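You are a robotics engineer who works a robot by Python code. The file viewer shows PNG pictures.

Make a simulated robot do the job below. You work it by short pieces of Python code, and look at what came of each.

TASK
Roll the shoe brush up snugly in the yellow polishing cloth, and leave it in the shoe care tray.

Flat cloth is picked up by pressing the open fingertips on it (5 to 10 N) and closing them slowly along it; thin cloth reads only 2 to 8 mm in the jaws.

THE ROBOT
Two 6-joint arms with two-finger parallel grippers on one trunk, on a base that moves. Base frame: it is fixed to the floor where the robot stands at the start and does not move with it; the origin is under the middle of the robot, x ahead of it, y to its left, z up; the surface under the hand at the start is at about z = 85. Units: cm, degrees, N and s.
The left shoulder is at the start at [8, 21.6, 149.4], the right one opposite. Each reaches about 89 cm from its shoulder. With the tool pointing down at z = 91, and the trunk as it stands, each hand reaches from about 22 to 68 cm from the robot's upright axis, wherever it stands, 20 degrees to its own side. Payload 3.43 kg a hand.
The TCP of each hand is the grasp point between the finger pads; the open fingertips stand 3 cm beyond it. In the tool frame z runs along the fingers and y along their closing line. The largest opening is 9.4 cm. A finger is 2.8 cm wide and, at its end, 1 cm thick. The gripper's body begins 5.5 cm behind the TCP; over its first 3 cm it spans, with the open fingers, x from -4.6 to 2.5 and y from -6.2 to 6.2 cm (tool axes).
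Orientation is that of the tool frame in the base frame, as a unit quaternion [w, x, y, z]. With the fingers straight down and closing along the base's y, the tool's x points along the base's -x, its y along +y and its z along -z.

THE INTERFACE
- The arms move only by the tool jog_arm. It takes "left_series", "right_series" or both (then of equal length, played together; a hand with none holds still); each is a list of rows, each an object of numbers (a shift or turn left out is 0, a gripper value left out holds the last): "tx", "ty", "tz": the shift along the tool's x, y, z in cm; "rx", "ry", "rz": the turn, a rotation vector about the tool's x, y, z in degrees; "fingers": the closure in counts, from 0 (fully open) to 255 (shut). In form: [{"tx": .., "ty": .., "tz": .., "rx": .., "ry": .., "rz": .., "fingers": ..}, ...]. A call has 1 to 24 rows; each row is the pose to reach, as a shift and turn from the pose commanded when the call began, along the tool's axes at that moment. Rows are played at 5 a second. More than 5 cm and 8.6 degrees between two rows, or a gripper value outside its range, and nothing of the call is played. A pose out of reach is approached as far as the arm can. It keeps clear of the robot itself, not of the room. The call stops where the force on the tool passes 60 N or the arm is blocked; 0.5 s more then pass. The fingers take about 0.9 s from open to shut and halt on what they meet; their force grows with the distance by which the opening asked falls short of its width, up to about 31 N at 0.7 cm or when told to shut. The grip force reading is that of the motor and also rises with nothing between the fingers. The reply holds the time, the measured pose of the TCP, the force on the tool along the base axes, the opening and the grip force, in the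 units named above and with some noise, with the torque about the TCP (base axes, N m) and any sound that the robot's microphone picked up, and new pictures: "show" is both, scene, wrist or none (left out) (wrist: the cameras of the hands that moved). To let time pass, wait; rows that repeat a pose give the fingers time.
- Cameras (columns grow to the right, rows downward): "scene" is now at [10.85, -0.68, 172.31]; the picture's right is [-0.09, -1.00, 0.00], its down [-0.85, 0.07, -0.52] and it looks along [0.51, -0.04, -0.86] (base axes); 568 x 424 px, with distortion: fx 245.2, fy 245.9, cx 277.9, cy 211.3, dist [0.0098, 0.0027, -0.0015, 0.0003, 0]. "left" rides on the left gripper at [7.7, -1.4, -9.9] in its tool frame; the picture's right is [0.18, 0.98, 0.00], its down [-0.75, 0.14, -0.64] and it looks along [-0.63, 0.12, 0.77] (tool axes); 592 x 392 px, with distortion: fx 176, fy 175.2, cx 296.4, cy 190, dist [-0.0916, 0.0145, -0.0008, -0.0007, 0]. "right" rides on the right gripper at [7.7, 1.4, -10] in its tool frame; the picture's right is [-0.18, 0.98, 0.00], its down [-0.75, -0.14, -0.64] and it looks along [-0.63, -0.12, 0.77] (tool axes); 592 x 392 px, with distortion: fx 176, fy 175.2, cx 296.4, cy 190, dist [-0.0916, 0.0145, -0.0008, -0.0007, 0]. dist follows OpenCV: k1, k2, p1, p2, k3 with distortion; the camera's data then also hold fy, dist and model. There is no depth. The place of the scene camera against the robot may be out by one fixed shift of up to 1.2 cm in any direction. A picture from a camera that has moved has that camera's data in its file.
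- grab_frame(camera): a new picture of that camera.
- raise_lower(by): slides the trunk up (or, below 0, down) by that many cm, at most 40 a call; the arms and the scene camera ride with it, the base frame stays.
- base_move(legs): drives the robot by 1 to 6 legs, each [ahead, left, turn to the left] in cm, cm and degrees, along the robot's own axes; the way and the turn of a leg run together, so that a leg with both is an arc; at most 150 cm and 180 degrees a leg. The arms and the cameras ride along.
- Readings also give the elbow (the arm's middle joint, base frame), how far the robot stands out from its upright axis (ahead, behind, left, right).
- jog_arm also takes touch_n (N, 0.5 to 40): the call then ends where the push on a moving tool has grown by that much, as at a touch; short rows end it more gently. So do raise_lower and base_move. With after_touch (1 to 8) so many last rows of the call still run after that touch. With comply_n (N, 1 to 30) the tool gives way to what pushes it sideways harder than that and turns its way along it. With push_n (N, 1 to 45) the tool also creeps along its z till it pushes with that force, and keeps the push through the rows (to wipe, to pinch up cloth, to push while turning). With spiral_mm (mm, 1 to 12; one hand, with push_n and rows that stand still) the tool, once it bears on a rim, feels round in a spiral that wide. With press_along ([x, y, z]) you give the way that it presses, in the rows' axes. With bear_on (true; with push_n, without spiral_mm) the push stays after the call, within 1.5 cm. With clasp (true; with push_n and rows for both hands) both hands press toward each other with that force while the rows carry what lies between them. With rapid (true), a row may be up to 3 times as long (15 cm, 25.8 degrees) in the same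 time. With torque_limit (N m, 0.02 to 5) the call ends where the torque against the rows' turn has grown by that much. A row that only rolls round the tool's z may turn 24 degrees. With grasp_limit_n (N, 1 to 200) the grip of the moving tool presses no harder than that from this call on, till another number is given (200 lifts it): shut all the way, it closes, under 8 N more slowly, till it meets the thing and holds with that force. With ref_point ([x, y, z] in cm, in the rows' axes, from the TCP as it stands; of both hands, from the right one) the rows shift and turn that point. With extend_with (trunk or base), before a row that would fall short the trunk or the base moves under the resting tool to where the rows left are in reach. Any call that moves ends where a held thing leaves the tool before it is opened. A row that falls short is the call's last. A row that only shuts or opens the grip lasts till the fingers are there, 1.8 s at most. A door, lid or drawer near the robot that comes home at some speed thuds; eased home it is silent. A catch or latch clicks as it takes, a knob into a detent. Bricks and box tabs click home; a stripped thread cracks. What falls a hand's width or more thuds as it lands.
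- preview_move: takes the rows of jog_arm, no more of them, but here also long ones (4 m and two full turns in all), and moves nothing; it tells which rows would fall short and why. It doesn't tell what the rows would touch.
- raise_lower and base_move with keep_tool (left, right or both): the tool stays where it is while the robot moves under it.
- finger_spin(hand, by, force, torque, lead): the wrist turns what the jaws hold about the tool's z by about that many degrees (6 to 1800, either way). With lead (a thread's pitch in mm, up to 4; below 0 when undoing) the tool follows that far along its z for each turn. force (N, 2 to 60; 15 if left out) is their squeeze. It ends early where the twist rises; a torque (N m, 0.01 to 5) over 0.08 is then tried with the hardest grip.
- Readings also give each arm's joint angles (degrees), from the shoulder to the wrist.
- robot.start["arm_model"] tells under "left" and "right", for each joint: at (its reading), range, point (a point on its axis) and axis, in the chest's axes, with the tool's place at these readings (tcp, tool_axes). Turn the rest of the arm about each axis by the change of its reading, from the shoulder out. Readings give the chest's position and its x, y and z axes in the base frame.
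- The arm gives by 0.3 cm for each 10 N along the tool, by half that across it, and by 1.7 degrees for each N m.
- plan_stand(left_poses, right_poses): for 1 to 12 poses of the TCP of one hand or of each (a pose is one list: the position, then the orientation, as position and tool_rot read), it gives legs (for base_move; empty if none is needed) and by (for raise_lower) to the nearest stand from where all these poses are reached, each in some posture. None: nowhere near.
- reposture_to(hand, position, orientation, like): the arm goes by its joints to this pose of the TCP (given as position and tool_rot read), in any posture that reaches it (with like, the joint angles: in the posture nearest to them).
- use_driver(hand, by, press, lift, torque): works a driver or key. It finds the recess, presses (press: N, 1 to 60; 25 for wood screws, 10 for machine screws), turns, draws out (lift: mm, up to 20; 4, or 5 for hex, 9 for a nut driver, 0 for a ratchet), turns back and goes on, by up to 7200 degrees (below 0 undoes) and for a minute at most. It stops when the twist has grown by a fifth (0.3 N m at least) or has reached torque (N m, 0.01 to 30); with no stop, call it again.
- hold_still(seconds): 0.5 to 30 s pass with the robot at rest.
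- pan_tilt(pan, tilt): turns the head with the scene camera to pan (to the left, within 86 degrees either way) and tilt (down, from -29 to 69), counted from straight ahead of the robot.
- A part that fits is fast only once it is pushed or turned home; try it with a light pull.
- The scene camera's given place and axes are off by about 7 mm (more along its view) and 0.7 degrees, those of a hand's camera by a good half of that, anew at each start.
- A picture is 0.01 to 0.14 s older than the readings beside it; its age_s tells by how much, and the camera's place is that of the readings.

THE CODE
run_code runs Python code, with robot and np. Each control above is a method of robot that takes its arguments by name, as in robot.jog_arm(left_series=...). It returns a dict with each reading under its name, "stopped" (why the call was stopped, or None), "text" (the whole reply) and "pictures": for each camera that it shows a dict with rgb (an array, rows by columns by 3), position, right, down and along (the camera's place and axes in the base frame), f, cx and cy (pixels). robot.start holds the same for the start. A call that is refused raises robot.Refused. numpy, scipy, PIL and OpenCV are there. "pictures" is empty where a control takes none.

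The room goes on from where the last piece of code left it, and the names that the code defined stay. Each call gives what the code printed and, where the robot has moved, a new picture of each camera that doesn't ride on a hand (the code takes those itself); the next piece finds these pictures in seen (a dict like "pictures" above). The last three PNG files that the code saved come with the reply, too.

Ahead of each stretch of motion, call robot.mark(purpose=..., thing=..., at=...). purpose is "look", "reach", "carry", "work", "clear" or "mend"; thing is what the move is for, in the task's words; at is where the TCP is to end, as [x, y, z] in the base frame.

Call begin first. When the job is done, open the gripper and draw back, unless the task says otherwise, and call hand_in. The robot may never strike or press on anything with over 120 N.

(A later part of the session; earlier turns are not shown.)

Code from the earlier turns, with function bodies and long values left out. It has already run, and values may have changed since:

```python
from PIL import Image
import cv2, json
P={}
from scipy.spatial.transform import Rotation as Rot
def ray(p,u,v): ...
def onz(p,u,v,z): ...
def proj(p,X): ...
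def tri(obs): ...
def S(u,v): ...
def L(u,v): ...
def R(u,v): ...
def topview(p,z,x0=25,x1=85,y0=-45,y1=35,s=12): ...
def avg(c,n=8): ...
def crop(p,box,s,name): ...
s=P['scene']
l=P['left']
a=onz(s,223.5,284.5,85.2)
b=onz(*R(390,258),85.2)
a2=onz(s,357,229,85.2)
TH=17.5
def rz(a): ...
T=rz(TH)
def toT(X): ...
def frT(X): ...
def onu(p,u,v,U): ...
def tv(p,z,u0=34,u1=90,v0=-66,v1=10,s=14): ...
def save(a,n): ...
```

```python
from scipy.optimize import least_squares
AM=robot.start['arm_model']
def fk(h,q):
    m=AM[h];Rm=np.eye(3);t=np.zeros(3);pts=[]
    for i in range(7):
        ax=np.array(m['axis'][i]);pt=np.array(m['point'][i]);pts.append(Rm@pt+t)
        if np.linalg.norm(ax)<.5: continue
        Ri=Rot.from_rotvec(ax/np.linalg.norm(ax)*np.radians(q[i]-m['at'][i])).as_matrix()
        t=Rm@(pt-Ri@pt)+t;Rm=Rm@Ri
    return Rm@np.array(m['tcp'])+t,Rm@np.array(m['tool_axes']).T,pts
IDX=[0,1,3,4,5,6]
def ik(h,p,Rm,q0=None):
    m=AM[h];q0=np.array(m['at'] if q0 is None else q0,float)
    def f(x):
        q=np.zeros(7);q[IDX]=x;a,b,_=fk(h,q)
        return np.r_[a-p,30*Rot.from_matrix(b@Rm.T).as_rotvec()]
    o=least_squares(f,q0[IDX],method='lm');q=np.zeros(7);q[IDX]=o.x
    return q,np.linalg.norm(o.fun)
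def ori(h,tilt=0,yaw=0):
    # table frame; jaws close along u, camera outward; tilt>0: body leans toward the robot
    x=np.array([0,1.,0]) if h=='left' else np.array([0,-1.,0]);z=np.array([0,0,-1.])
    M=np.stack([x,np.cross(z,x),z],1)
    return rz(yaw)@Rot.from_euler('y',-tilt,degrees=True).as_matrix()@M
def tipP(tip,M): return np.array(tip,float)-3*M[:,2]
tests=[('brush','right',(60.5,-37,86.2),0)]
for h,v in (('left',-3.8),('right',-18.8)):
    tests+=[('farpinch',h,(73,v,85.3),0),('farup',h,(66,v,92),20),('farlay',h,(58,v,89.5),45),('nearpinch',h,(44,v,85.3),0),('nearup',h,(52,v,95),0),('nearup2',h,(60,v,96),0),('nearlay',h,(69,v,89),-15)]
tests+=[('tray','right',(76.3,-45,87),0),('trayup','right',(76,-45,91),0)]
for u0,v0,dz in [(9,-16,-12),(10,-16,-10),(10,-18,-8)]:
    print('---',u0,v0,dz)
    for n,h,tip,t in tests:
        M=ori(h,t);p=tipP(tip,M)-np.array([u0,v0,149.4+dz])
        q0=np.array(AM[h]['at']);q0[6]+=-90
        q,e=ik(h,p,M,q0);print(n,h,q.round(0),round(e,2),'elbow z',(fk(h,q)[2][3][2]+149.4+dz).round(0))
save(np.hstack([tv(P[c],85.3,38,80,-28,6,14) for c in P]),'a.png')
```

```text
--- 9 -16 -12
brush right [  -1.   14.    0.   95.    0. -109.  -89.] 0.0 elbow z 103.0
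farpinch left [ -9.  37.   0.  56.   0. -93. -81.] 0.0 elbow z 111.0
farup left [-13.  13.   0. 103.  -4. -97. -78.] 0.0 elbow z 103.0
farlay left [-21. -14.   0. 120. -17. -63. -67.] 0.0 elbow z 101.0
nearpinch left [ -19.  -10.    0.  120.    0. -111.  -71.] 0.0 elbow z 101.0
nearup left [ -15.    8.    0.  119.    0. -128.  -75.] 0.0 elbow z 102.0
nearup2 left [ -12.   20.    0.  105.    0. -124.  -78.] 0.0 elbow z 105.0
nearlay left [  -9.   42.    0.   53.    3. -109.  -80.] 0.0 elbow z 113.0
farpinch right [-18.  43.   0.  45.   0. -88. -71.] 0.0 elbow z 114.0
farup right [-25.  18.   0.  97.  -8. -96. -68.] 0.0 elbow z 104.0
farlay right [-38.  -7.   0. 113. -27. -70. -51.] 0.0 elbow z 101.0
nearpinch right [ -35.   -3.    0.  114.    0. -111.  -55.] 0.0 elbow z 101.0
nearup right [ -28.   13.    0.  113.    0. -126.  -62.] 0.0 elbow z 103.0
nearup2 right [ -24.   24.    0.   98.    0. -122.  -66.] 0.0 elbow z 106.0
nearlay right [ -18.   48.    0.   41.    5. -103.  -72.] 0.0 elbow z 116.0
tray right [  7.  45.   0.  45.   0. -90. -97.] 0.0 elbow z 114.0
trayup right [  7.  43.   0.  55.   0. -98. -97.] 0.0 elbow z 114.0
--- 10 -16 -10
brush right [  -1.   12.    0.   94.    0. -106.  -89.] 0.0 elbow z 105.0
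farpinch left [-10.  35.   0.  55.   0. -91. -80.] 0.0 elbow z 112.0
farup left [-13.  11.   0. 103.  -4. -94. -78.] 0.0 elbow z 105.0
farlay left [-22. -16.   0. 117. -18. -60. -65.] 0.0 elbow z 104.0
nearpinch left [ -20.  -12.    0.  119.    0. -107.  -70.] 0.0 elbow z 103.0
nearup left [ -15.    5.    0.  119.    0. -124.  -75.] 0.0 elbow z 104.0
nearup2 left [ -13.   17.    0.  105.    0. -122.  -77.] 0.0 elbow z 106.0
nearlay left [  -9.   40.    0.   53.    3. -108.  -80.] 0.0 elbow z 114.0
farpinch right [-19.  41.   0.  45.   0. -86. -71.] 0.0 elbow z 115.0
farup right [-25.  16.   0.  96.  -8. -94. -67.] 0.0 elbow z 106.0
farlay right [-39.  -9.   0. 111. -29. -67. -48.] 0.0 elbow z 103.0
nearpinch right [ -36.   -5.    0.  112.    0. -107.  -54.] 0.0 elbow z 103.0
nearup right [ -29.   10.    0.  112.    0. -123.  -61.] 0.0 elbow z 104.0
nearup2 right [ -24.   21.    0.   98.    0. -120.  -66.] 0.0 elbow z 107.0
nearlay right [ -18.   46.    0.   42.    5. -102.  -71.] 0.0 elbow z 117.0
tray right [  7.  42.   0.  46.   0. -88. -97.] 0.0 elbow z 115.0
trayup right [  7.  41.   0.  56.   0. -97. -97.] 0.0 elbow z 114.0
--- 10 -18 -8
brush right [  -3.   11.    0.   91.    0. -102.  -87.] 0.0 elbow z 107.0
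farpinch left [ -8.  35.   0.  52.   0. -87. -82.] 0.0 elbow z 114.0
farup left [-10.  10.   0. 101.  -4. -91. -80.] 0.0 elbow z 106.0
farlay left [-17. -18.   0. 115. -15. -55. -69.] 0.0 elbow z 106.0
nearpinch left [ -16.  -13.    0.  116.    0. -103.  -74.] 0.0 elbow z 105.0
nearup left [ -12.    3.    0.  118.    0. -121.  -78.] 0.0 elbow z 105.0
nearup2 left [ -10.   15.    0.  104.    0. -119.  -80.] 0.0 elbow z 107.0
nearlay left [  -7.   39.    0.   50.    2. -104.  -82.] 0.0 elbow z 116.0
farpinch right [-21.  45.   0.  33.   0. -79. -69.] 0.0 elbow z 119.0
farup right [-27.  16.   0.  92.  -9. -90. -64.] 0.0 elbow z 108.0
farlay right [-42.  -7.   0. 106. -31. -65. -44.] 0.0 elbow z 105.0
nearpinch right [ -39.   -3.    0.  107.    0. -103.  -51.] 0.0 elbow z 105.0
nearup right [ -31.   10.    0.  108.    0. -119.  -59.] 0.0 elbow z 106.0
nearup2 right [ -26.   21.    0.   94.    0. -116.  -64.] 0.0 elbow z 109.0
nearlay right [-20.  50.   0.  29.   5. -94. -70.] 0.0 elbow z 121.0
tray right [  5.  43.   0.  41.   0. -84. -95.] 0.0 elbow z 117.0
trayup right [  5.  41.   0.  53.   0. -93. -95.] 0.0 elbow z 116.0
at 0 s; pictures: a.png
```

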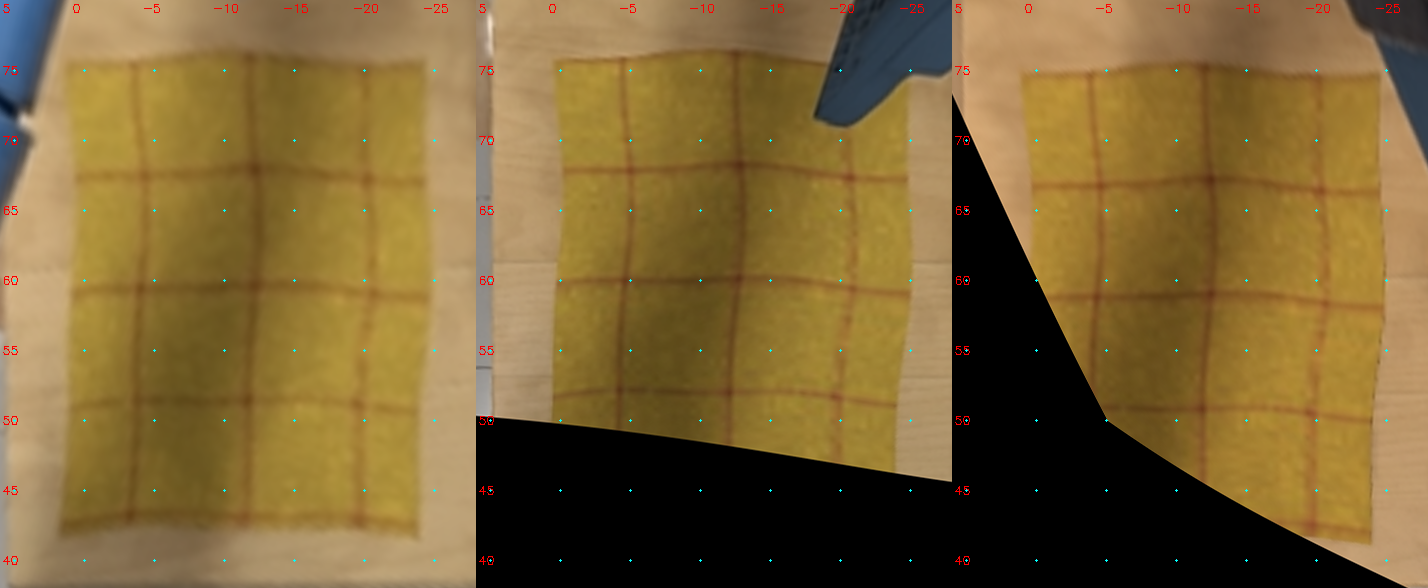

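```python
def quat(M):
    q=Rot.from_matrix(M).as_quat();return [float(q[3]),float(q[0]),float(q[1]),float(q[2])]
def mat(q): return Rot.from_quat([q[1],q[2],q[3],q[0]]).as_matrix()
def pose7(h,tip,t,yaw=0):
    M=ori(h,t,yaw);return [float(x) for x in T@tipP(tip,M)]+quat(T@M)
tt=[('t1a',(61.5,-11.3,87),-10),('t1b',(58,-11.3,88.3),65),('t3b',(49.5,-11.3,88.3),65),('t4a',(49,-11.3,88),-10),('t4b',(45,-11.3,88.3),50)]
for u0,v0,dz in [(10,-16,-9),(6,-13,-14),(4,-10,-16),(0,-10,-5)]:
    print('---',u0,v0,dz)
    for h in ('right','left'):
      for n,tip,t in tt+[('far',(73,-18.8 if h=='right' else -3.8,85.3),0),('tray',(76.3,-45,87),0)]:
        M=ori(h,t);p=tipP(tip,M)-np.array([u0,v0,149.4+dz])
        q0=np.array([-20,0,0,110,0,-80,-70.])
        q,e=ik(h,p,M,q0);pts=fk(h,q)[2];print(n,h,q.round(0),round(e,2),'elbow',(pts[3]+[0,0,149.4+dz]).round(0),'wrist',(pts[5]+[0,0,149.4+dz]).round(0))
Rp=[pose7('right',tip,t) for n,tip,t in tt]+[pose7('right',(73,-18.8,85.3),0),pose7('right',(60.5,-37,86.2),0),pose7('right',(76.3,-45,87),0),pose7('right',(58,-18.8,89.5),40)]
Lp=[pose7('left',(73,-3.8,85.3),0),pose7('left',(58,-3.8,89.5),40)]
print(robot.plan_stand(left_poses=Lp,right_poses=Rp))
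```

```text
--- 10 -16 -9
t1a right [ -29.   32.    0.   62.    5. -103.  -60.] 0.0 elbow [ 28. -11. 112.] wrist [ 56.   5. 110.]
t1b right [-54.  -5.   0.  91. -62. -56. -13.] 0.0 elbow [  8. -21. 104.] wrist [27.  5. 98.]
t3b right [-69. -11.   0.  97. -65. -69.  -6.] 0.0 elbow [  7. -25. 104.] wrist [18.  5. 98.]
t4a right [ -37.   14.    0.   92.    7. -114.  -51.] 0.0 elbow [ 18. -14. 106.] wrist [ 43.   5. 111.]
t4b right [-71. -12.   0. 108. -48. -79. -16.] 0.0 elbow [  7. -26. 104.] wrist [ 17.   5. 103.]
far right [-19.  42.   0.  42.   0. -84. -71.] 0.0 elbow [ 34. -13. 116.] wrist [ 63.  -3. 109.]
tray right [  7.  43.   0.  43.   0. -86. -97.] 0.0 elbow [ 35. -25. 116.] wrist [ 66. -29. 111.]
t1a left [ -20.   25.    0.   74.    4. -108.  -70.] 0.0 elbow [ 25.  15. 109.] wrist [ 56.   5. 110.]
t1b left [-42. -16.   0. 101. -59. -45. -20.] 0.0 elbow [  3.  26. 105.] wrist [27.  5. 98.]
t3b left [-59. -24.   0. 107. -65. -59.  -7.] 0.0 elbow [  2.  31. 106.] wrist [18.  5. 98.]
t4a left [ -26.    6.    0.  102.    5. -117.  -62.] 0.0 elbow [ 15.  18. 105.] wrist [ 43.   5. 111.]
t4b left [-62. -26.   0. 118. -46. -70. -20.] 0.0 elbow [  2.  33. 106.] wrist [ 17.   5. 103.]
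far left [-10.  36.   0.  53.   0. -89. -80.] 0.0 elbow [ 32.  18. 113.] wrist [ 63.  12. 109.]
tray left [-41.  62.   0.  12.   0. -63. -49.] 12.33 elbow [ 33.  -0. 126.] wrist [ 56. -20. 114.]
--- 6 -13 -14
t1a right [ -24.   37.    0.   63.    4. -108.  -65.] 0.0 elbow [ 30. -11. 109.] wrist [ 60.   2. 110.]
t1b right [-46.  -5.   0. 100. -53. -54. -28.] 0.0 elbow [  8. -21.  99.] wrist [31.  2. 98.]
t3b right [-59. -13.   0. 108. -59. -64. -19.] 0.0 elbow [  6. -26.  99.] wrist [22.  2. 98.]
t4a right [ -31.   18.    0.   95.    6. -121.  -57.] 0.0 elbow [ 21. -14. 102.] wrist [ 47.   2. 111.]
t4b right [-61. -14.   0. 118. -43. -78. -30.] 0.0 elbow [  5. -26.  99.] wrist [ 21.   2. 103.]
far right [-15.  48.   0.  38.   0. -87. -75.] 0.0 elbow [ 37. -14. 114.] wrist [ 67.  -6. 109.]
tray right [  10.   56.    0.   26.    0.  -82. -100.] 0.0 elbow [ 40. -27. 119.] wrist [ 70. -32. 111.]
t1a left [ -21.   34.    0.   67.    4. -111.  -68.] 0.0 elbow [ 30.  13. 108.] wrist [ 60.   2. 110.]
t1b left [-41.  -9.   0. 104. -51. -50. -31.] 0.0 elbow [ 7. 23. 99.] wrist [31.  2. 98.]
t3b left [-54. -18.   0. 112. -58. -60. -21.] 0.0 elbow [  4.  28. 100.] wrist [22.  2. 98.]
t4a left [ -27.   16.    0.   98.    5. -123.  -60.] 0.0 elbow [ 20.  16. 102.] wrist [ 47.   2. 111.]
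t4b left [-57. -19.   0. 122. -42. -75. -32.] 0.0 elbow [  4.  28. 100.] wrist [ 21.   2. 103.]
far left [-12.  46.   0.  43.   0. -89. -78.] 0.0 elbow [ 36.  16. 113.] wrist [ 67.   9. 109.]
tray left [-41.  66.   0.  12.   0. -64. -49.] 14.88 elbow [ 34.  -1. 124.] wrist [ 57. -21. 114.]
--- 4 -10 -16
t1a right [ -21.   39.    0.   63.    4. -111.  -68.] 0.0 elbow [ 32. -13. 107.] wrist [ 62.  -1. 110.]
t1b right [-39.  -6.   0. 105. -47. -51. -36.] 0.0 elbow [  8. -22.  97.] wrist [33. -1. 98.]
t3b right [-51. -15.   0. 113. -55. -60. -27.] 0.0 elbow [  4. -26.  97.] wrist [24. -1. 98.]
t4a right [ -26.   20.    0.   96.    5. -125.  -61.] 0.0 elbow [ 22. -15. 101.] wrist [ 49.  -1. 111.]
t4b right [-53. -16.   0. 123. -39. -76. -38.] 0.0 elbow [  4. -27.  98.] wrist [ 23.  -1. 103.]
far right [-12.  52.   0.  35.   0. -87. -78.] 0.0 elbow [ 38. -15. 114.] wrist [ 69.  -9. 109.]
tray right [  12.   65.    0.   12.    0.  -76. -102.] 1.03 elbow [ 42. -29. 121.] wrist [ 71. -35. 111.]
t1a left [ -23.   41.    0.   59.    4. -109.  -66.] 0.0 elbow [ 32.  11. 108.] wrist [ 62.  -1. 110.]
t1b left [-43.  -3.   0. 102. -50. -54. -34.] 0.0 elbow [ 9. 20. 97.] wrist [33. -1. 98.]
t3b left [-55. -12.   0. 110. -56. -63. -25.] 0.0 elbow [ 6. 25. 97.] wrist [24. -1. 98.]
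t4a left [ -29.   21.    0.   94.    6. -124.  -58.] 0.0 elbow [ 23.  13. 101.] wrist [ 49.  -1. 111.]
t4b left [-57. -12.   0. 120. -41. -78. -36.] 0.0 elbow [ 6. 25. 97.] wrist [ 23.  -1. 103.]
far left [-14.  55.   0.  30.   0. -85. -76.] 0.0 elbow [ 39.  14. 115.] wrist [ 69.   6. 109.]
tray left [-41.  68.   0.  12.   0. -64. -49.] 17.23 elbow [ 34.  -1. 123.] wrist [ 57. -22. 114.]
--- 0 -10 -5
t1a right [-19.  55.   0.  12.   3. -75. -72.] 1.39 elbow [ 38. -11. 127.] wrist [ 64.  -2. 111.]
t1b right [-35.   2.   0.  77. -63. -36. -15.] 0.0 elbow [ 12. -19. 108.] wrist [37. -1. 98.]
t3b right [-45.  -9.   0.  87. -66. -45. -10.] 0.0 elbow [  7. -23. 108.] wrist [28. -1. 98.]
t4a right [ -24.   23.    0.   71.    4. -103.  -65.] 0.0 elbow [ 24. -14. 112.] wrist [ 53.  -1. 111.]
t4b right [-47. -12.   0. 100. -42. -57. -30.] 0.0 elbow [  5. -24. 108.] wrist [ 27.  -1. 103.]
far right [-11.  55.   0.  12.   0. -62. -79.] 5.92 elbow [ 39. -15. 127.] wrist [ 67. -10. 111.]
tray right [  11.   57.    0.   12.   -0.  -62. -101.] 7.82 elbow [ 40. -28. 128.] wrist [ 68. -33. 113.]
t1a left [-22.  55.   0.  12.   4. -75. -69.] 2.05 elbow [ 38.  10. 127.] wrist [ 63.  -0. 111.]
t1b left [-39.   4.   0.  73. -65. -39. -12.] 0.0 elbow [ 13.  18. 109.] wrist [37. -1. 98.]
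t3b left [-49.  -6.   0.  85. -66. -48.  -8.] 0.0 elbow [  8.  21. 108.] wrist [28. -1. 98.]
t4a left [ -27.   25.    0.   68.    5. -102.  -63.] 0.0 elbow [ 25.  13. 113.] wrist [ 53.  -1. 111.]
t4b left [-50.  -9.   0.  97. -43. -59. -27.] 0.0 elbow [  7.  23. 108.] wrist [ 27.  -1. 103.]
far left [-13.  55.   0.  12.   0. -62. -77.] 6.33 elbow [ 39.  14. 127.] wrist [ 66.   8. 111.]
tray left [-40.  61.   0.  12.   0. -54. -50.] 23.06 elbow [ 34.   0. 130.] wrist [ 56. -19. 117.]
{'stopped': None, 'text': 'legs: None\nby: None', 'legs': None, 'by': None, 'pictures': {}}
at 0 s; pictures: scene
```

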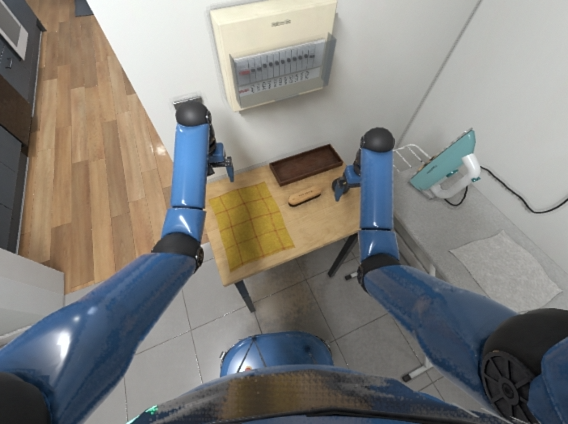

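```python
A=[pose7('right',(73,-18.8,85.3),0),pose7('right',(60.5,-37,86.2),0),pose7('right',(58,-18.8,89.5),40)]
B=[pose7('right',(61.5,-11.3,87),-10),pose7('right',(61,-11.3,88.3),65)]
C=[pose7('right',(76.3,-45,87),0)]
for n,Rp in dict(A=A,AB=A+B,AC=A+C,ABC=A+B+C,B=B).items():
    print(n,robot.plan_stand(left_poses=Lp,right_poses=Rp)['text'].replace('\n',' '))
print(frT([10,-16,0]))
```

```text
A legs: [[22.5, -22.5, 0.0], [0.0, 0.0, 30.0]] by: -10.0
AB legs: None by: None
AC legs: [[22.5, -22.5, 0.0], [0.0, 0.0, 30.0]] by: -10.0
ABC legs: None by: None
B legs: [[7.5, 7.5, 0.0]] by: -10.0
[ 14.3484623  -12.25241322   0.        ]
at 0 s; pictures: scene
```

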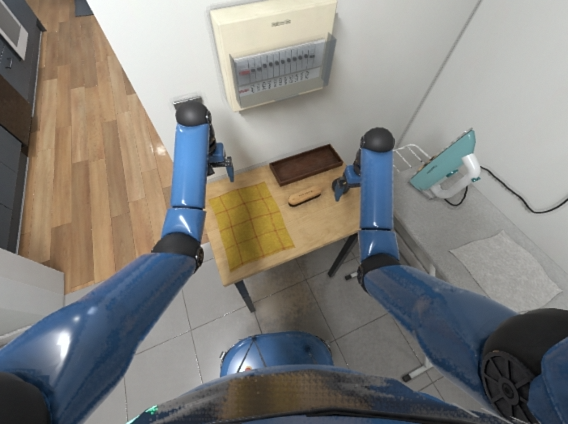

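```python
last=robot.start
def rows_from(p0,R0,poses,fing=None):
    out=[]
    for i,(p,M) in enumerate(poses):
        d=R0.T@(np.array(p)-p0);rv=np.degrees(Rot.from_matrix(R0.T@M).as_rotvec())
        row=dict(tx=d[0],ty=d[1],tz=d[2],rx=rv[0],ry=rv[1],rz=rv[2])
        row={k:round(float(v),3) for k,v in row.items()}
        if fing is not None and fing[i] is not None: row['fingers']=int(round(fing[i]))
        out.append(row)
    return out
def prev(h,lst,u0,v0,dz):
    poses=[]
    for tip,t in lst:
        M=ori(h,t);poses.append((tipP(tip,M)-np.array([u0,v0,dz]),M))
    rows=rows_from(np.array(last[h+'_position']),mat(last[h+'_tool_rot']),poses)
    return robot.preview_move(**{h+'_series':rows})['text']
lst=[((60.5,-37,86.2),0),((61.5,-11.3,87),0),((73,-18.8,85.3),0),((58,-18.8,89.5),40),((61.5,-11.3,87),-10),((61,-11.3,88.3),30),((61,-11.3,88.3),50),((61,-11.3,88.3),65),((58,-11.3,88.3),65),((55,-11.3,89.3),65),((76.3,-45,87),0)]
for st in [(10,-16,-9),(9,-13,-11),(8,-12,-13)]:
    print(st,prev('right',lst,*st))
print(prev('left',[((73,-3.8,85.3),0),((58,-3.8,89.5),40)],10,-16,-9))
```

```text
(10, -16, -9) every row is in reach
(9, -13, -11) every row is in reach
(8, -12, -13) every row is in reach
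every row is in reach
at 0 s; pictures: scene
```

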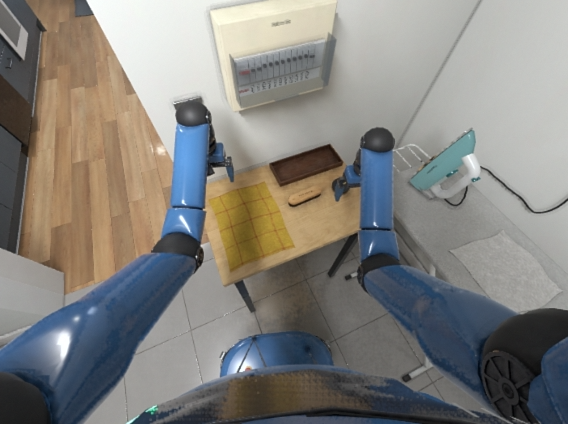

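```python
def show(r,hs=('left','right')):
    print('t',r['time_s'],'stopped',r['stopped'])
    for h in hs:
        p=np.array(r[h+'_position']);M=T.T@mat(r[h+'_tool_rot'])
        tilt=np.degrees(np.arctan2(M[0,2],-M[2,2]))
        print(h,'tcp',toT(p),'tip',(T.T@p+3*M[:,2]).round(2),'tilt',round(tilt,1),'x',M[:,0].round(3),'F',toT(r[h+'_force']),'w',r[h+'_gripper_width'],'gf',r[h+'_gripper_force'],'q',r[h+'_joint angles'])
robot.mark(purpose='reach',thing='shoe brush',at=[float(x) for x in frT([60.5,-37.1,89.2])])
last=robot.raise_lower(by=-10);show(last)
last=robot.base_move(legs=[[12.35,-13.3,17.7]]);show(last);print(last['text'])
print(toT(list(last['robot x, y, heading'][:2])+[0]))
P0=dict(P)
for c in P: P[c]=avg(c,4)
save(np.hstack([tv(P[c],85.3,s=8) for c in P]),'a.png')
save(np.vstack([np.hstack([tv(P[c],z,54,68,-48,-26,22) for c in P]) for z in (85.2,88.4)]),'b.png')
```

```text
t 1.8 stopped None
left tcp [ 63.99  -4.95 102.08] tip [63.99 -4.95 99.08] tilt -0.1 x [-0.954  0.301  0.002] F [-0.32 -0.01  0.1 ] w 9.39 gf 0.1 q [-7.3, 36.3, 0.0, 78.5, 0.0, -114.8, 7.3]
right tcp [ 44.09 -44.6   96.45] tip [ 44.09 -44.6   93.45] tilt 0.0 x [-0.954  0.301  0.   ] F [0.69 0.52 1.2 ] w 9.41 gf 0.1 q [9.2, 23.1, 0.0, 90.7, 0.0, -113.8, -9.2]
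t 4.2 stopped None
left tcp [ 72.87  -0.25 101.85] tip [72.85 -0.25 98.85] tilt -0.2 x [-1.     0.002  0.004] F [ 0.29 -0.41  0.  ] w 9.39 gf 0.1 q [-7.3, 36.2, 0.0, 78.5, 0.0, -114.8, 7.3]
right tcp [ 65.93 -44.14  96.38] tip [ 65.93 -44.14  93.38] tilt -0.0 x [-1.    -0.002  0.   ] F [-0.09 -0.6  -0.2 ] w 9.41 gf 0.0 q [9.2, 23.0, 0.0, 90.6, 0.0, -113.6, -9.2]
time_s: 4.2
left_position: [69.57, 21.67, 101.85]
left_tool_rot: [-0.002, -0.151, 0.989, 0.0]
left_force: [0.4, -0.3, 0.0]
left_wrist_torque: [0.04, -0.02, 0.01]
left_gripper_width: 9.39
left_gripper_force: 0.1
left_joint angles: [-7.3, 36.2, 0.0, 78.5, 0.0, -114.8, 7.3]
left_elbow: [39.21, 16.24, 112.49]
right_position: [76.15, -22.27, 96.38]
right_tool_rot: [0.0, -0.153, 0.988, -0.001]
right_force: [0.1, -0.6, -0.2]
right_wrist_torque: [0.0, 0.0, -0.01]
right_gripper_width: 9.41
right_gripper_force: 0.0
right_joint angles: [9.2, 23.0, 0.0, 90.6, 0.0, -113.6, -9.2]
right_elbow: [45.7, -26.65, 107.82]
trunk travel left (down, up): [-72.7, 11.3]
robot x, y, heading: [14.14, -10.9, 17.6]
stands out: [67.1, 39.9, 34.8, 37.8]
chest position: [14.47, -11.02, 139.51]
chest axes: [[0.9536, 0.3012, -0.0013], [-0.3012, 0.9536, 0.0007], [0.0014, -0.0003, 1.0]]
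head pan, tilt: [-5.0, 58.9]
[ 10.21 -14.65   0.  ]
at 4 s; pictures: scene, a.png, b.png
```

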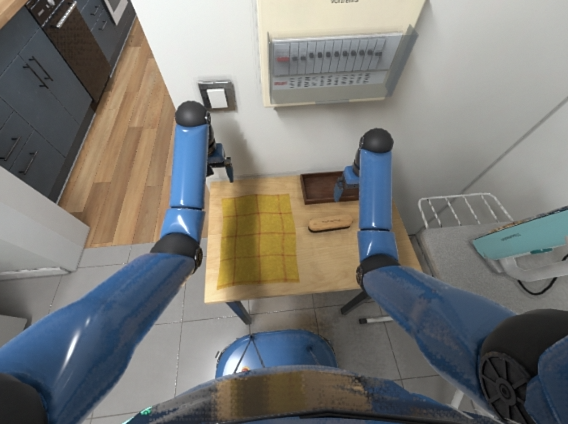

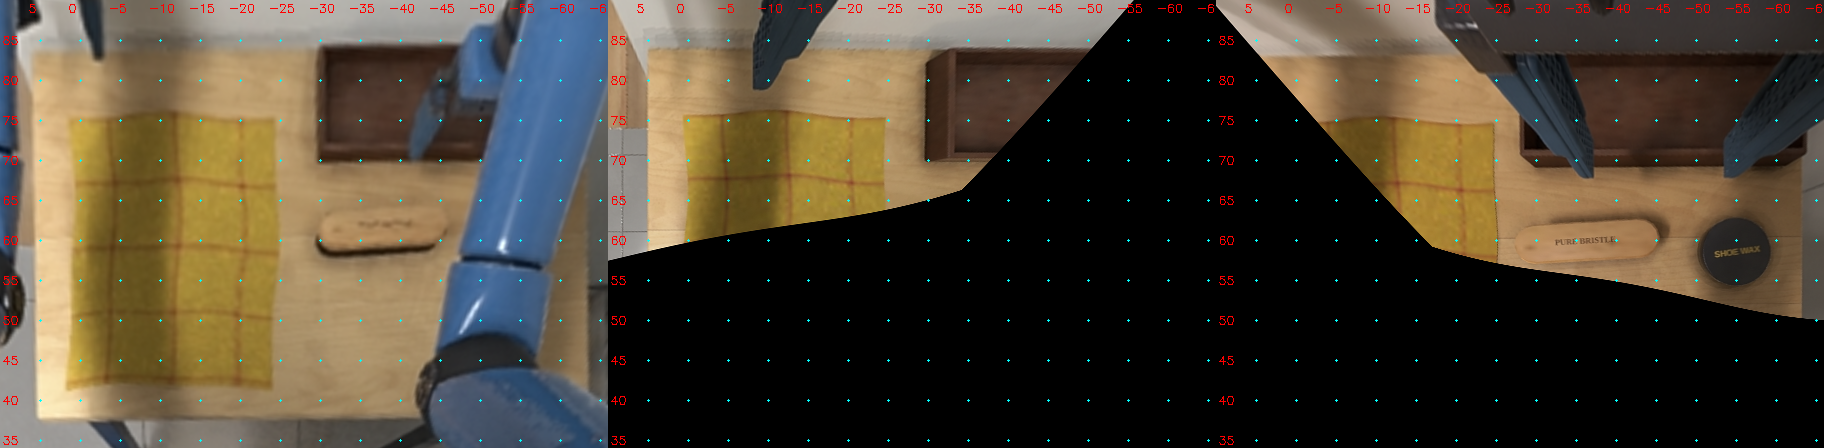

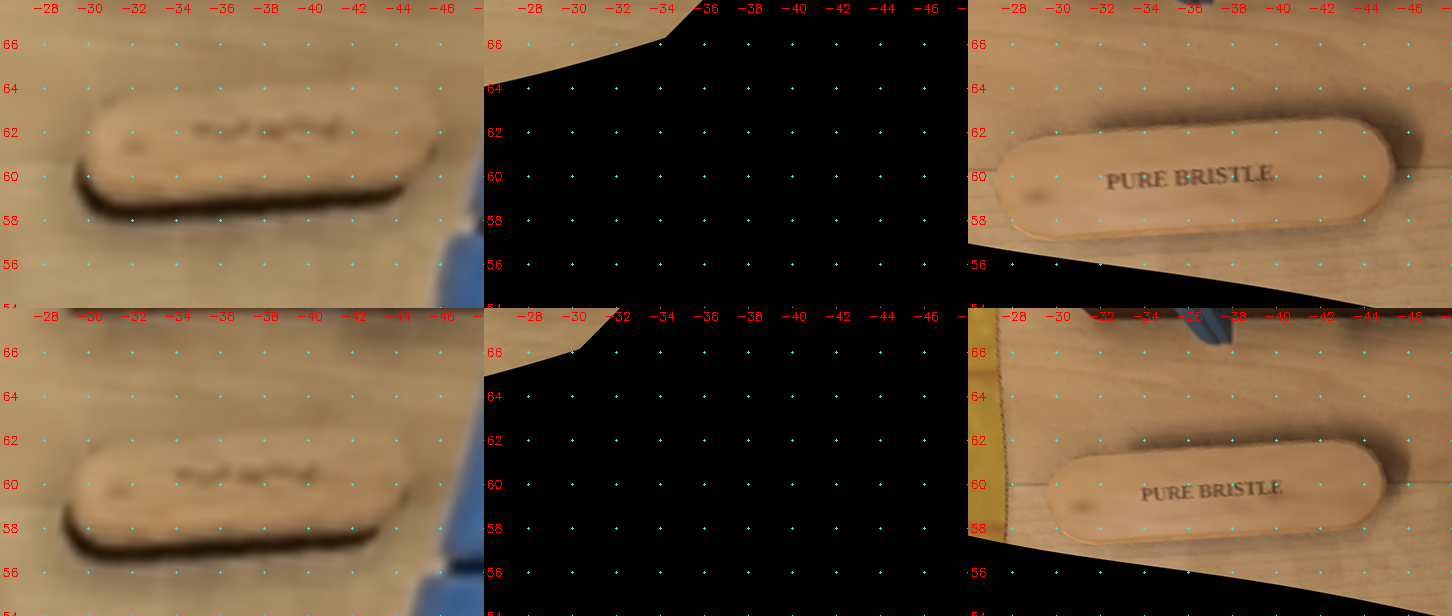

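```python
from scipy.spatial.transform import Slerp
from scipy.interpolate import PchipInterpolator
X,e=tri([(P0['scene'],234,111),(P['scene'],264,106.5)]);print('box corner',toT(X),e)
CMD={}
def sync(h,r=None):
    r=r or last
    CMD[h]=(T.T@np.array(r[h+'_position'],float),T.T@mat(r[h+'_tool_rot']))
def cnt(w): return float(np.clip(255*(1-w/9.4),0,255))
def ease(n,a=0.25):
    t=np.linspace(0,1,401);v=np.minimum(1,np.minimum(t/a,(1-t)/a)+.15);s=np.r_[0,np.cumsum((v[1:]+v[:-1])/2)];s/=s[-1]
    return np.interp(np.arange(1,n+1)/n,t,s)
def path(h,wps,n,a=0.25):
    # wps: list of (tip, M); smooth path of the fingertip centre
    p0,M0=CMD[h];tips=[p0+3*M0[:,2]]+[np.array(w[0],float) for w in wps];Ms=[M0]+[w[1] for w in wps]
    d=[max(np.linalg.norm(tips[i+1]-tips[i]),np.degrees(Rot.from_matrix(Ms[i].T@Ms[i+1]).magnitude())*.35,1e-3) for i in range(len(wps))]
    k=np.r_[0,np.cumsum(d)];k/=k[-1]
    f=PchipInterpolator(k,np.array(tips));sl=Slerp(k,Rot.from_matrix(np.array(Ms)))
    out=[]
    for s_ in np.clip(ease(n,a),0,1):
        M=sl(s_).as_matrix();out.append((f(s_)-3*M[:,2],M))
    return out
def mk(plans,fing):
    kw={}
    for h,ps in plans.items():
        f=fing.get(h)
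        if f is not None and np.isscalar(f): f=[f]*len(ps)
        kw[h+'_series']=rows_from(*CMD[h],ps,f)
    return kw
def steps(h,ps):
    q=[CMD[h]]+list(ps)
    return round(max(np.linalg.norm(q[i+1][0]-q[i][0]) for i in range(len(ps))),2),round(max(np.degrees(Rot.from_matrix(q[i][1].T@q[i+1][1]).magnitude()) for i in range(len(ps))),2)
def go(plans,fing={},dry=False,**opt):
    global last
    kw=mk(plans,fing)
    pv=robot.preview_move(**kw)['text']
    if dry or 'every row is in reach' not in pv:
        print(pv,{h:steps(h,ps) for h,ps in plans.items()})
        if dry: return
        raise RuntimeError('not in reach')
    last=robot.jog_arm(**kw,**opt)
    for h,ps in plans.items():
        if last['stopped'] or 'push_n' in opt: sync(h)
        else: CMD[h]=ps[-1]
    show(last,list(plans))
    if 'sound' in last['text']: print([l for l in last['text'].split('\n') if 'sound' in l])
    return last
def mark(purpose,thing,tip,M=None):
    z=np.array([0,0,-1.]) if M is None else M[:,2]
    robot.mark(purpose=purpose,thing=thing,at=[round(float(x),1) for x in T@(np.array(tip,float)-3*z)])
sync('left');sync('right')
Mb=ori('right',0,2.8)
mark('reach','shoe brush',(60,-37.1,86.3))
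ps=path('right',[((60,-37.1,90.3),Mb)],16)
print(steps('right',ps))
go({'right':ps},{'right':list(np.linspace(0,cnt(7.2),16))})
P1=dict(P)
for c in P: P[c]=avg(c,4)
crop(P['right'],(100,0,500,300),3,'a.png')
save(np.hstack([tv(P['right'],z,54,68,-48,-26,22) for z in (85.2,88.4)]),'b.png')
```

```text
box corner [ 77.73 -16.8  121.78] [0.13, 0.13]
(np.float64(0.74), np.float64(7.07))
t 7.8 stopped None
right tcp [ 59.77 -36.99  93.41] tip [ 59.78 -36.97  90.41] tilt 0.1 x [ 0.047 -0.999 -0.004] F [ 0.36 -0.85  0.2 ] w 7.21 gf 0.0 q [0.9, 11.6, 0.0, 101.6, 0.2, -113.1, -93.5]
at 8 s; pictures: scene, a.png, b.png
```

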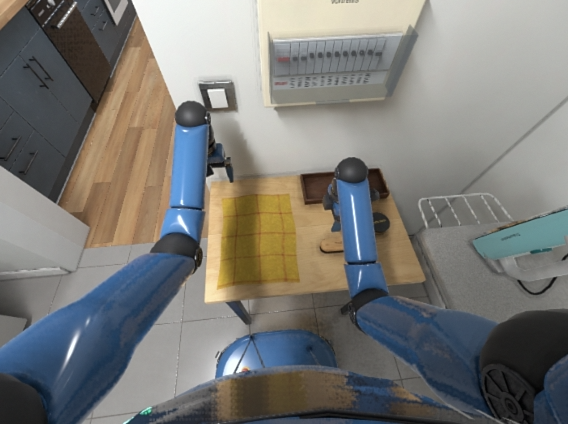

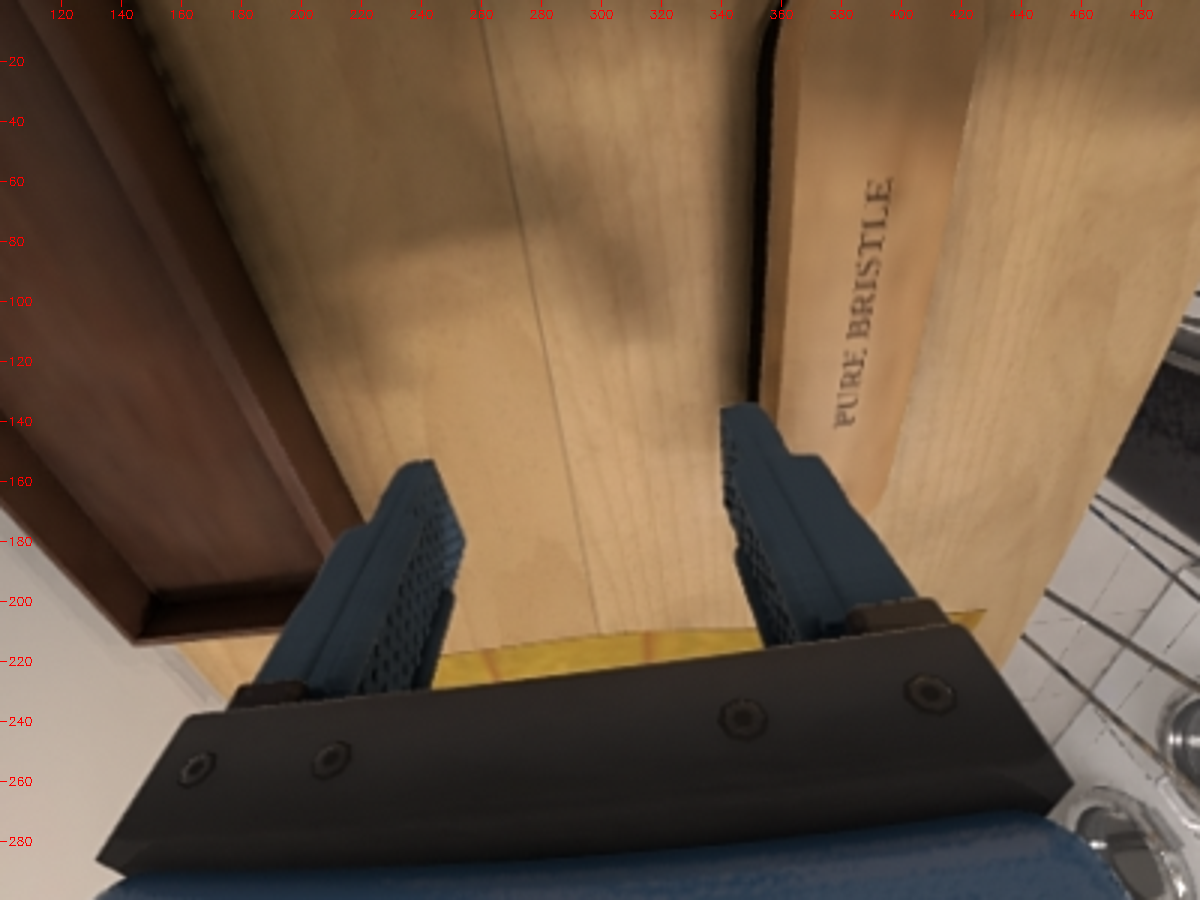

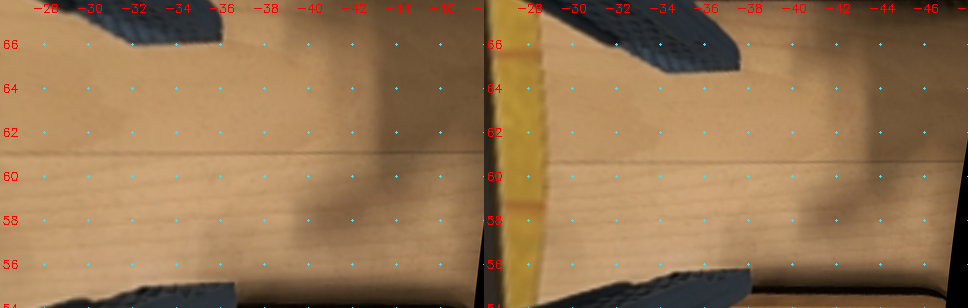

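```python
print(last['text'])
for c in P: P[c]=avg(c,4)
save(np.hstack([tv(P1['scene'],85.3,s=10),tv(P['scene'],85.3,s=10)]),'a.png')
save(np.vstack([np.hstack([tv(P[c],z,44,62,-50,-24,24) for c in ('scene','right')]) for z in (85.2,88.4)]),'b.png')
save(cv2.resize(P['right']['rgb'],None,fx=2,fy=2,interpolation=cv2.INTER_CUBIC),'c.png')
```

```text
time_s: 7.8
left_position: [69.33, 21.68, 101.82]
left_tool_rot: [-0.001, -0.151, 0.989, 0.0]
left_force: [0.4, 0.2, 0.1]
left_wrist_torque: [0.0, 0.04, -0.02]
left_gripper_width: 9.39
left_gripper_force: 0.1
left_joint angles: [-7.3, 36.2, 0.0, 78.5, 0.0, -114.8, 7.3]
left_elbow: [39.21, 16.24, 112.49]
right_position: [68.13, -17.3, 93.41]
right_tool_rot: [-0.002, 0.82, -0.572, -0.001]
right_force: [0.6, -0.7, 0.2]
right_wrist_torque: [0.01, 0.02, 0.02]
right_gripper_width: 7.21
right_gripper_force: 0.0
right_joint angles: [0.9, 11.6, 0.0, 101.6, 0.2, -113.1, -93.5]
right_elbow: [38.84, -26.06, 104.64]
right joints allow a turn about the tool's z of: [260.0, -70.0]
trunk travel left (down, up): [-72.7, 11.3]
robot x, y, heading: [14.12, -10.89, 17.6]
stands out: [67.0, 39.9, 34.8, 37.8]
chest position: [14.23, -11.05, 139.64]
chest axes: [[0.9535, 0.3013, -0.0002], [-0.3013, 0.9535, 0.0], [0.0002, 0.0001, 1.0]]
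head pan, tilt: [-5.0, 58.9]
at 8 s; pictures: a.png, b.png, c.png
```

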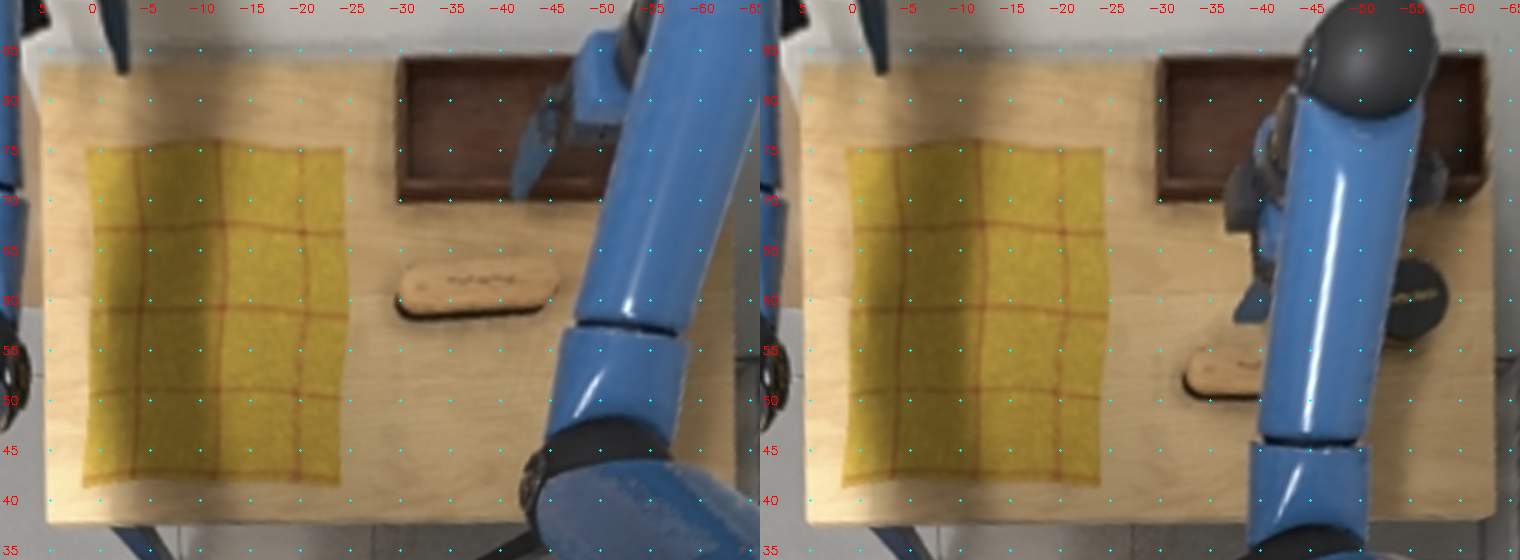

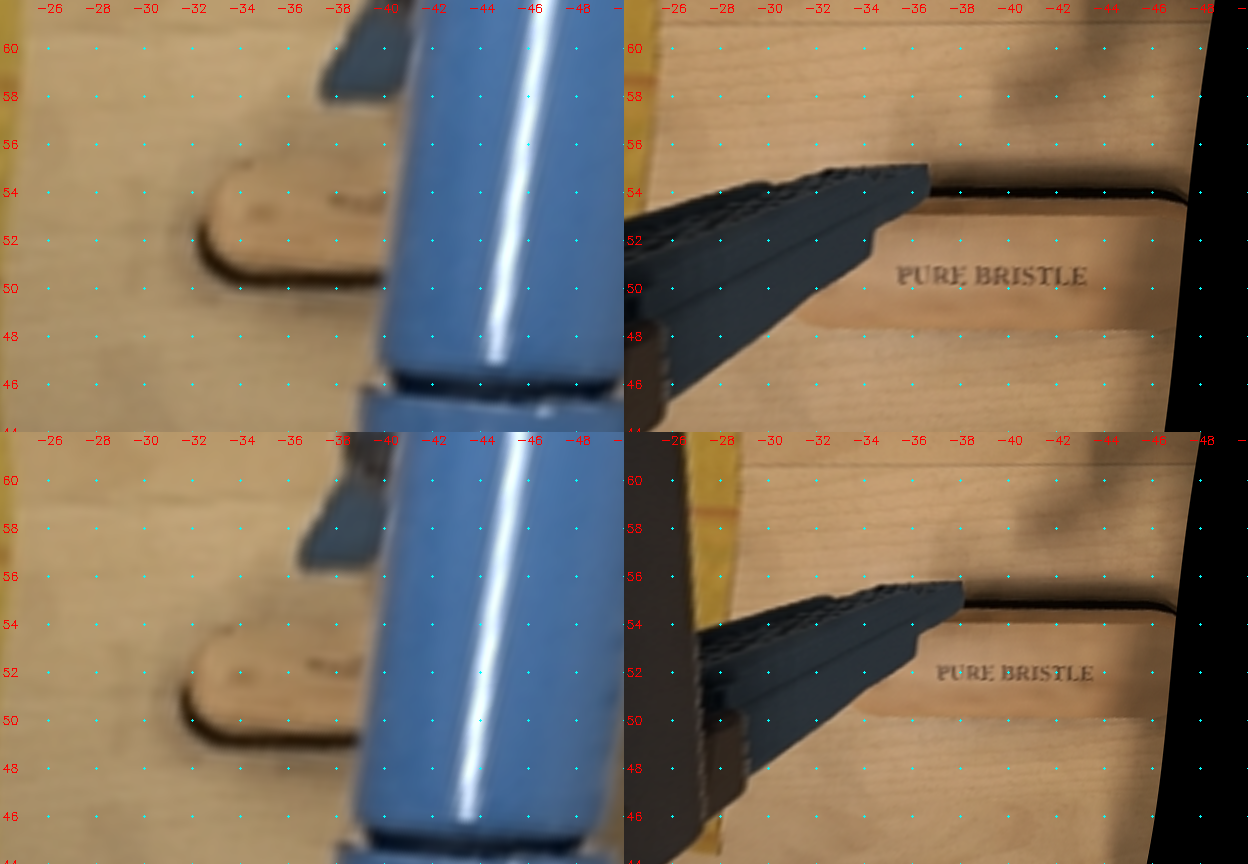

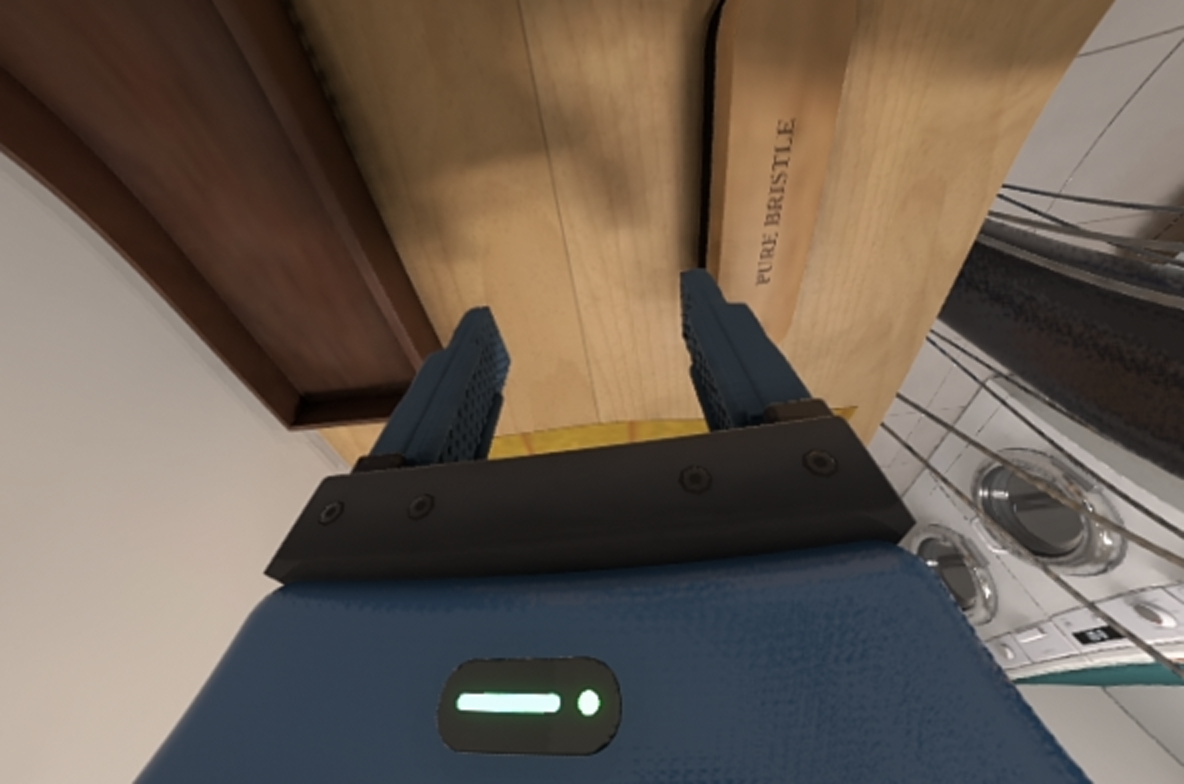

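```python
VIEWS=[(c,P0[c]) for c in P0]+[(c,P1[c]) for c in P1]+[('right',P['right'])]
CAL={c:np.zeros(6) for c in P}
def fix(c,p,cal=None):
    k=(CAL if cal is None else cal)[c];B=np.stack([p['right'],p['down'],p['along']],1)
    B2=B@Rot.from_rotvec(np.radians(k[3:])).as_matrix();q=dict(p)
    q['position']=p['position']+B@k[:3];q['right'],q['down'],q['along']=B2.T;return q
def rect(p,z,uc,vc,half,s=12):
    g=np.arange(-int(half*s),int(half*s)+1)/s
    X,Y=np.meshgrid(uc-g,vc-g,indexing='ij');W=np.stack([X.ravel(),Y.ravel(),np.full(X.size,z)],1)@T.T
    uv=proj(p,W).astype(np.float32);h,w=p['rgb'].shape[:2]
    d=(W-p['position']);cs=d@p['along']/np.linalg.norm(d,axis=1)
    ok=(uv[:,0].min()>0)&(uv[:,1].min()>0)&(uv[:,0].max()<w-1)&(uv[:,1].max()<h-1)&(cs.min()>.4)
    return cv2.remap(p['rgb'],uv[:,0].reshape(X.shape),uv[:,1].reshape(X.shape),cv2.INTER_CUBIC),ok
def feat(a):
    a=a.astype(np.float32)+5;f=np.dstack([np.log(a[...,0]/a[...,1])*2,np.log(a[...,2]/a[...,1])*.7])
    return cv2.GaussianBlur(f,(0,0),2)
pts=[(u,v) for u in (75.5,67.3,59.2,51.2,42.6) for v in (0.7,-4.3,-12.2,-20,-24.3)]
OBS=[]
for j,(u,v) in enumerate(pts):
    t,ok=rect(P0['scene'],85.3,u,v,2);ob=[(0,proj(P0['scene'],frT([u,v,85.3]))[0])]
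    for i,(c,p) in enumerate(VIEWS):
        if i==0: continue
        a,ok=rect(p,85.3,u,v,3.2)
        if not ok: continue
        m=cv2.matchTemplate(feat(a),feat(t),cv2.TM_CCOEFF_NORMED);_,mx,_,loc=cv2.minMaxLoc(m);n=m.shape[0]//2
        if mx>.8 and max(abs(loc[0]-n),abs(loc[1]-n))<n:
            ob.append((i,proj(p,frT([u-(loc[1]-n)/12,v-(loc[0]-n)/12,85.3]))[0]))
    if len(ob)>2: OBS.append(((u,v),ob))
print([(o[0],[i for i,_ in o[1]]) for o in OBS])
# hand-picked table points: tray's near-left foot corner, plank seam
seam=[(6,(261.5,15)),(6,(298,208))]
def seam_u(p,z):
    out=[]
    for vv in (-27,):
        a,ok=rect(p,z,60.7,vv,1.5,20)
        if ok:
            g=a.astype(float).mean((1,2));g=g-cv2.GaussianBlur(g.reshape(-1,1),(0,0),6).ravel();k=np.argmin(g[5:-5])+5;out.append((60.7+1.5-k/20,vv,g[k]))
    return out
for i,(c,p) in enumerate(VIEWS): print(i,c,seam_u(p,85.2))
```

```text
[((75.5, 0.7), [0, 1, 2, 3, 4]), ((75.5, -4.3), [0, 1, 2, 3, 4]), ((75.5, -12.2), [0, 1, 2, 3, 4, 5]), ((75.5, -20), [0, 2, 3, 4, 5]), ((75.5, -24.3), [0, 3, 4, 5]), ((67.3, 0.7), [0, 1, 3, 4]), ((67.3, -4.3), [0, 1, 2, 3, 4]), ((67.3, -12.2), [0, 1, 2, 3, 4]), ((67.3, -20), [0, 1, 2, 3, 4, 5]), ((67.3, -24.3), [0, 1, 2, 3, 5, 6]), ((59.2, 0.7), [0, 1, 3]), ((59.2, -4.3), [0, 1, 3]), ((59.2, -12.2), [0, 1, 2, 3]), ((59.2, -20), [0, 1, 2, 3]), ((59.2, -24.3), [0, 1, 2, 3, 6]), ((51.2, -12.2), [0, 2, 3]), ((51.2, -20), [0, 1, 2, 3]), ((51.2, -24.3), [0, 1, 2, 3])]
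0 scene [(np.float64(61.25), -27, np.float64(-2.551569549116465))]
1 left [(np.float64(61.35), -27, np.float64(-7.825236977126281))]
2 right [(np.float64(60.45), -27, np.float64(-5.127483822191152))]
3 scene [(np.float64(60.85), -27, np.float64(-2.507374112818354))]
4 left []
5 right [(np.float64(60.300000000000004), -27, np.float64(-11.089383997628914))]
6 right [(np.float64(61.050000000000004), -27, np.float64(-11.138913394359975))]
at 8 s; pictures: none, as the robot has not moved
```

```python
SEAM=[]
for i,(c,p) in enumerate(VIEWS):
    for u,v,g in seam_u(p,85.2): SEAM.append((i,proj(p,frT([u,v,85.2]))[0]))
SEAM.append((6,np.array([261.3,15.])))
cs=['scene','left','right']
def BA():
    n=len(OBS)
    def f(x):
        cal={c:x[6*k:6*k+6] for k,c in enumerate(cs)};z=x[18];V=[fix(c,p,cal) for c,p in VIEWS];r=[]
        for k,c in enumerate(cs):
            sg=(.5,.45) if c=='scene' else (.25,.25);r+=list(cal[c][:3]/sg[0])+list(cal[c][3:]/sg[1])
        for j,(uv,ob) in enumerate(OBS):
            Xw=frT([x[21+2*j],x[22+2*j],z+.2])
            for i,px in ob: r+=list((proj(V[i],Xw)[0]-px)/.6)
        for i,px in SEAM:
            q=T.T@onz(V[i],*px,z);r.append((q[0]-x[19]-x[20]*(q[1]+27))/.1)
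        r.append(x[20]/.005)
        return np.array(r)
    x0=np.r_[np.zeros(18),85.1,60.9,0,np.array([o[0] for o in OBS]).ravel()]
    o=least_squares(f,x0,loss='soft_l1');x=o.x
    for k,c in enumerate(cs): CAL[c]=x[6*k:6*k+6];print(c,CAL[c].round(2))
    print('z',x[18].round(2),'seam',x[19:21].round(3),'rms',np.sqrt(np.mean(o.fun**2)).round(2));return x
x=BA()
ZT=x[18]
V=[fix(c,p) for c,p in VIEWS]
sN=fix('scene',P['scene'])
save(np.vstack([np.hstack([tv(V[1],z,54,66,-48,-26,22),tv(V[5],z,54,66,-48,-26,22),tv(V[6],z,46,58,-50,-28,22)]) for z in (ZT,87.5,88,88.5)]),'a.png')
save(np.hstack([tv(V[i],ZT+.2,38,80,-28,6,14) for i in (3,1,2)]),'b.png')
```

```text
scene [ 0.14 -0.48  1.21 -0.29  0.18  0.22]
left [-0.06 -0.15 -0.38  0.43  0.15 -0.32]
right [ 0.22  0.3   0.28 -0.12 -0.26  0.06]
z 85.16 seam [ 6.0951e+01 -1.0000e-03] rms 0.54
at 8 s; pictures: a.png, b.png
```

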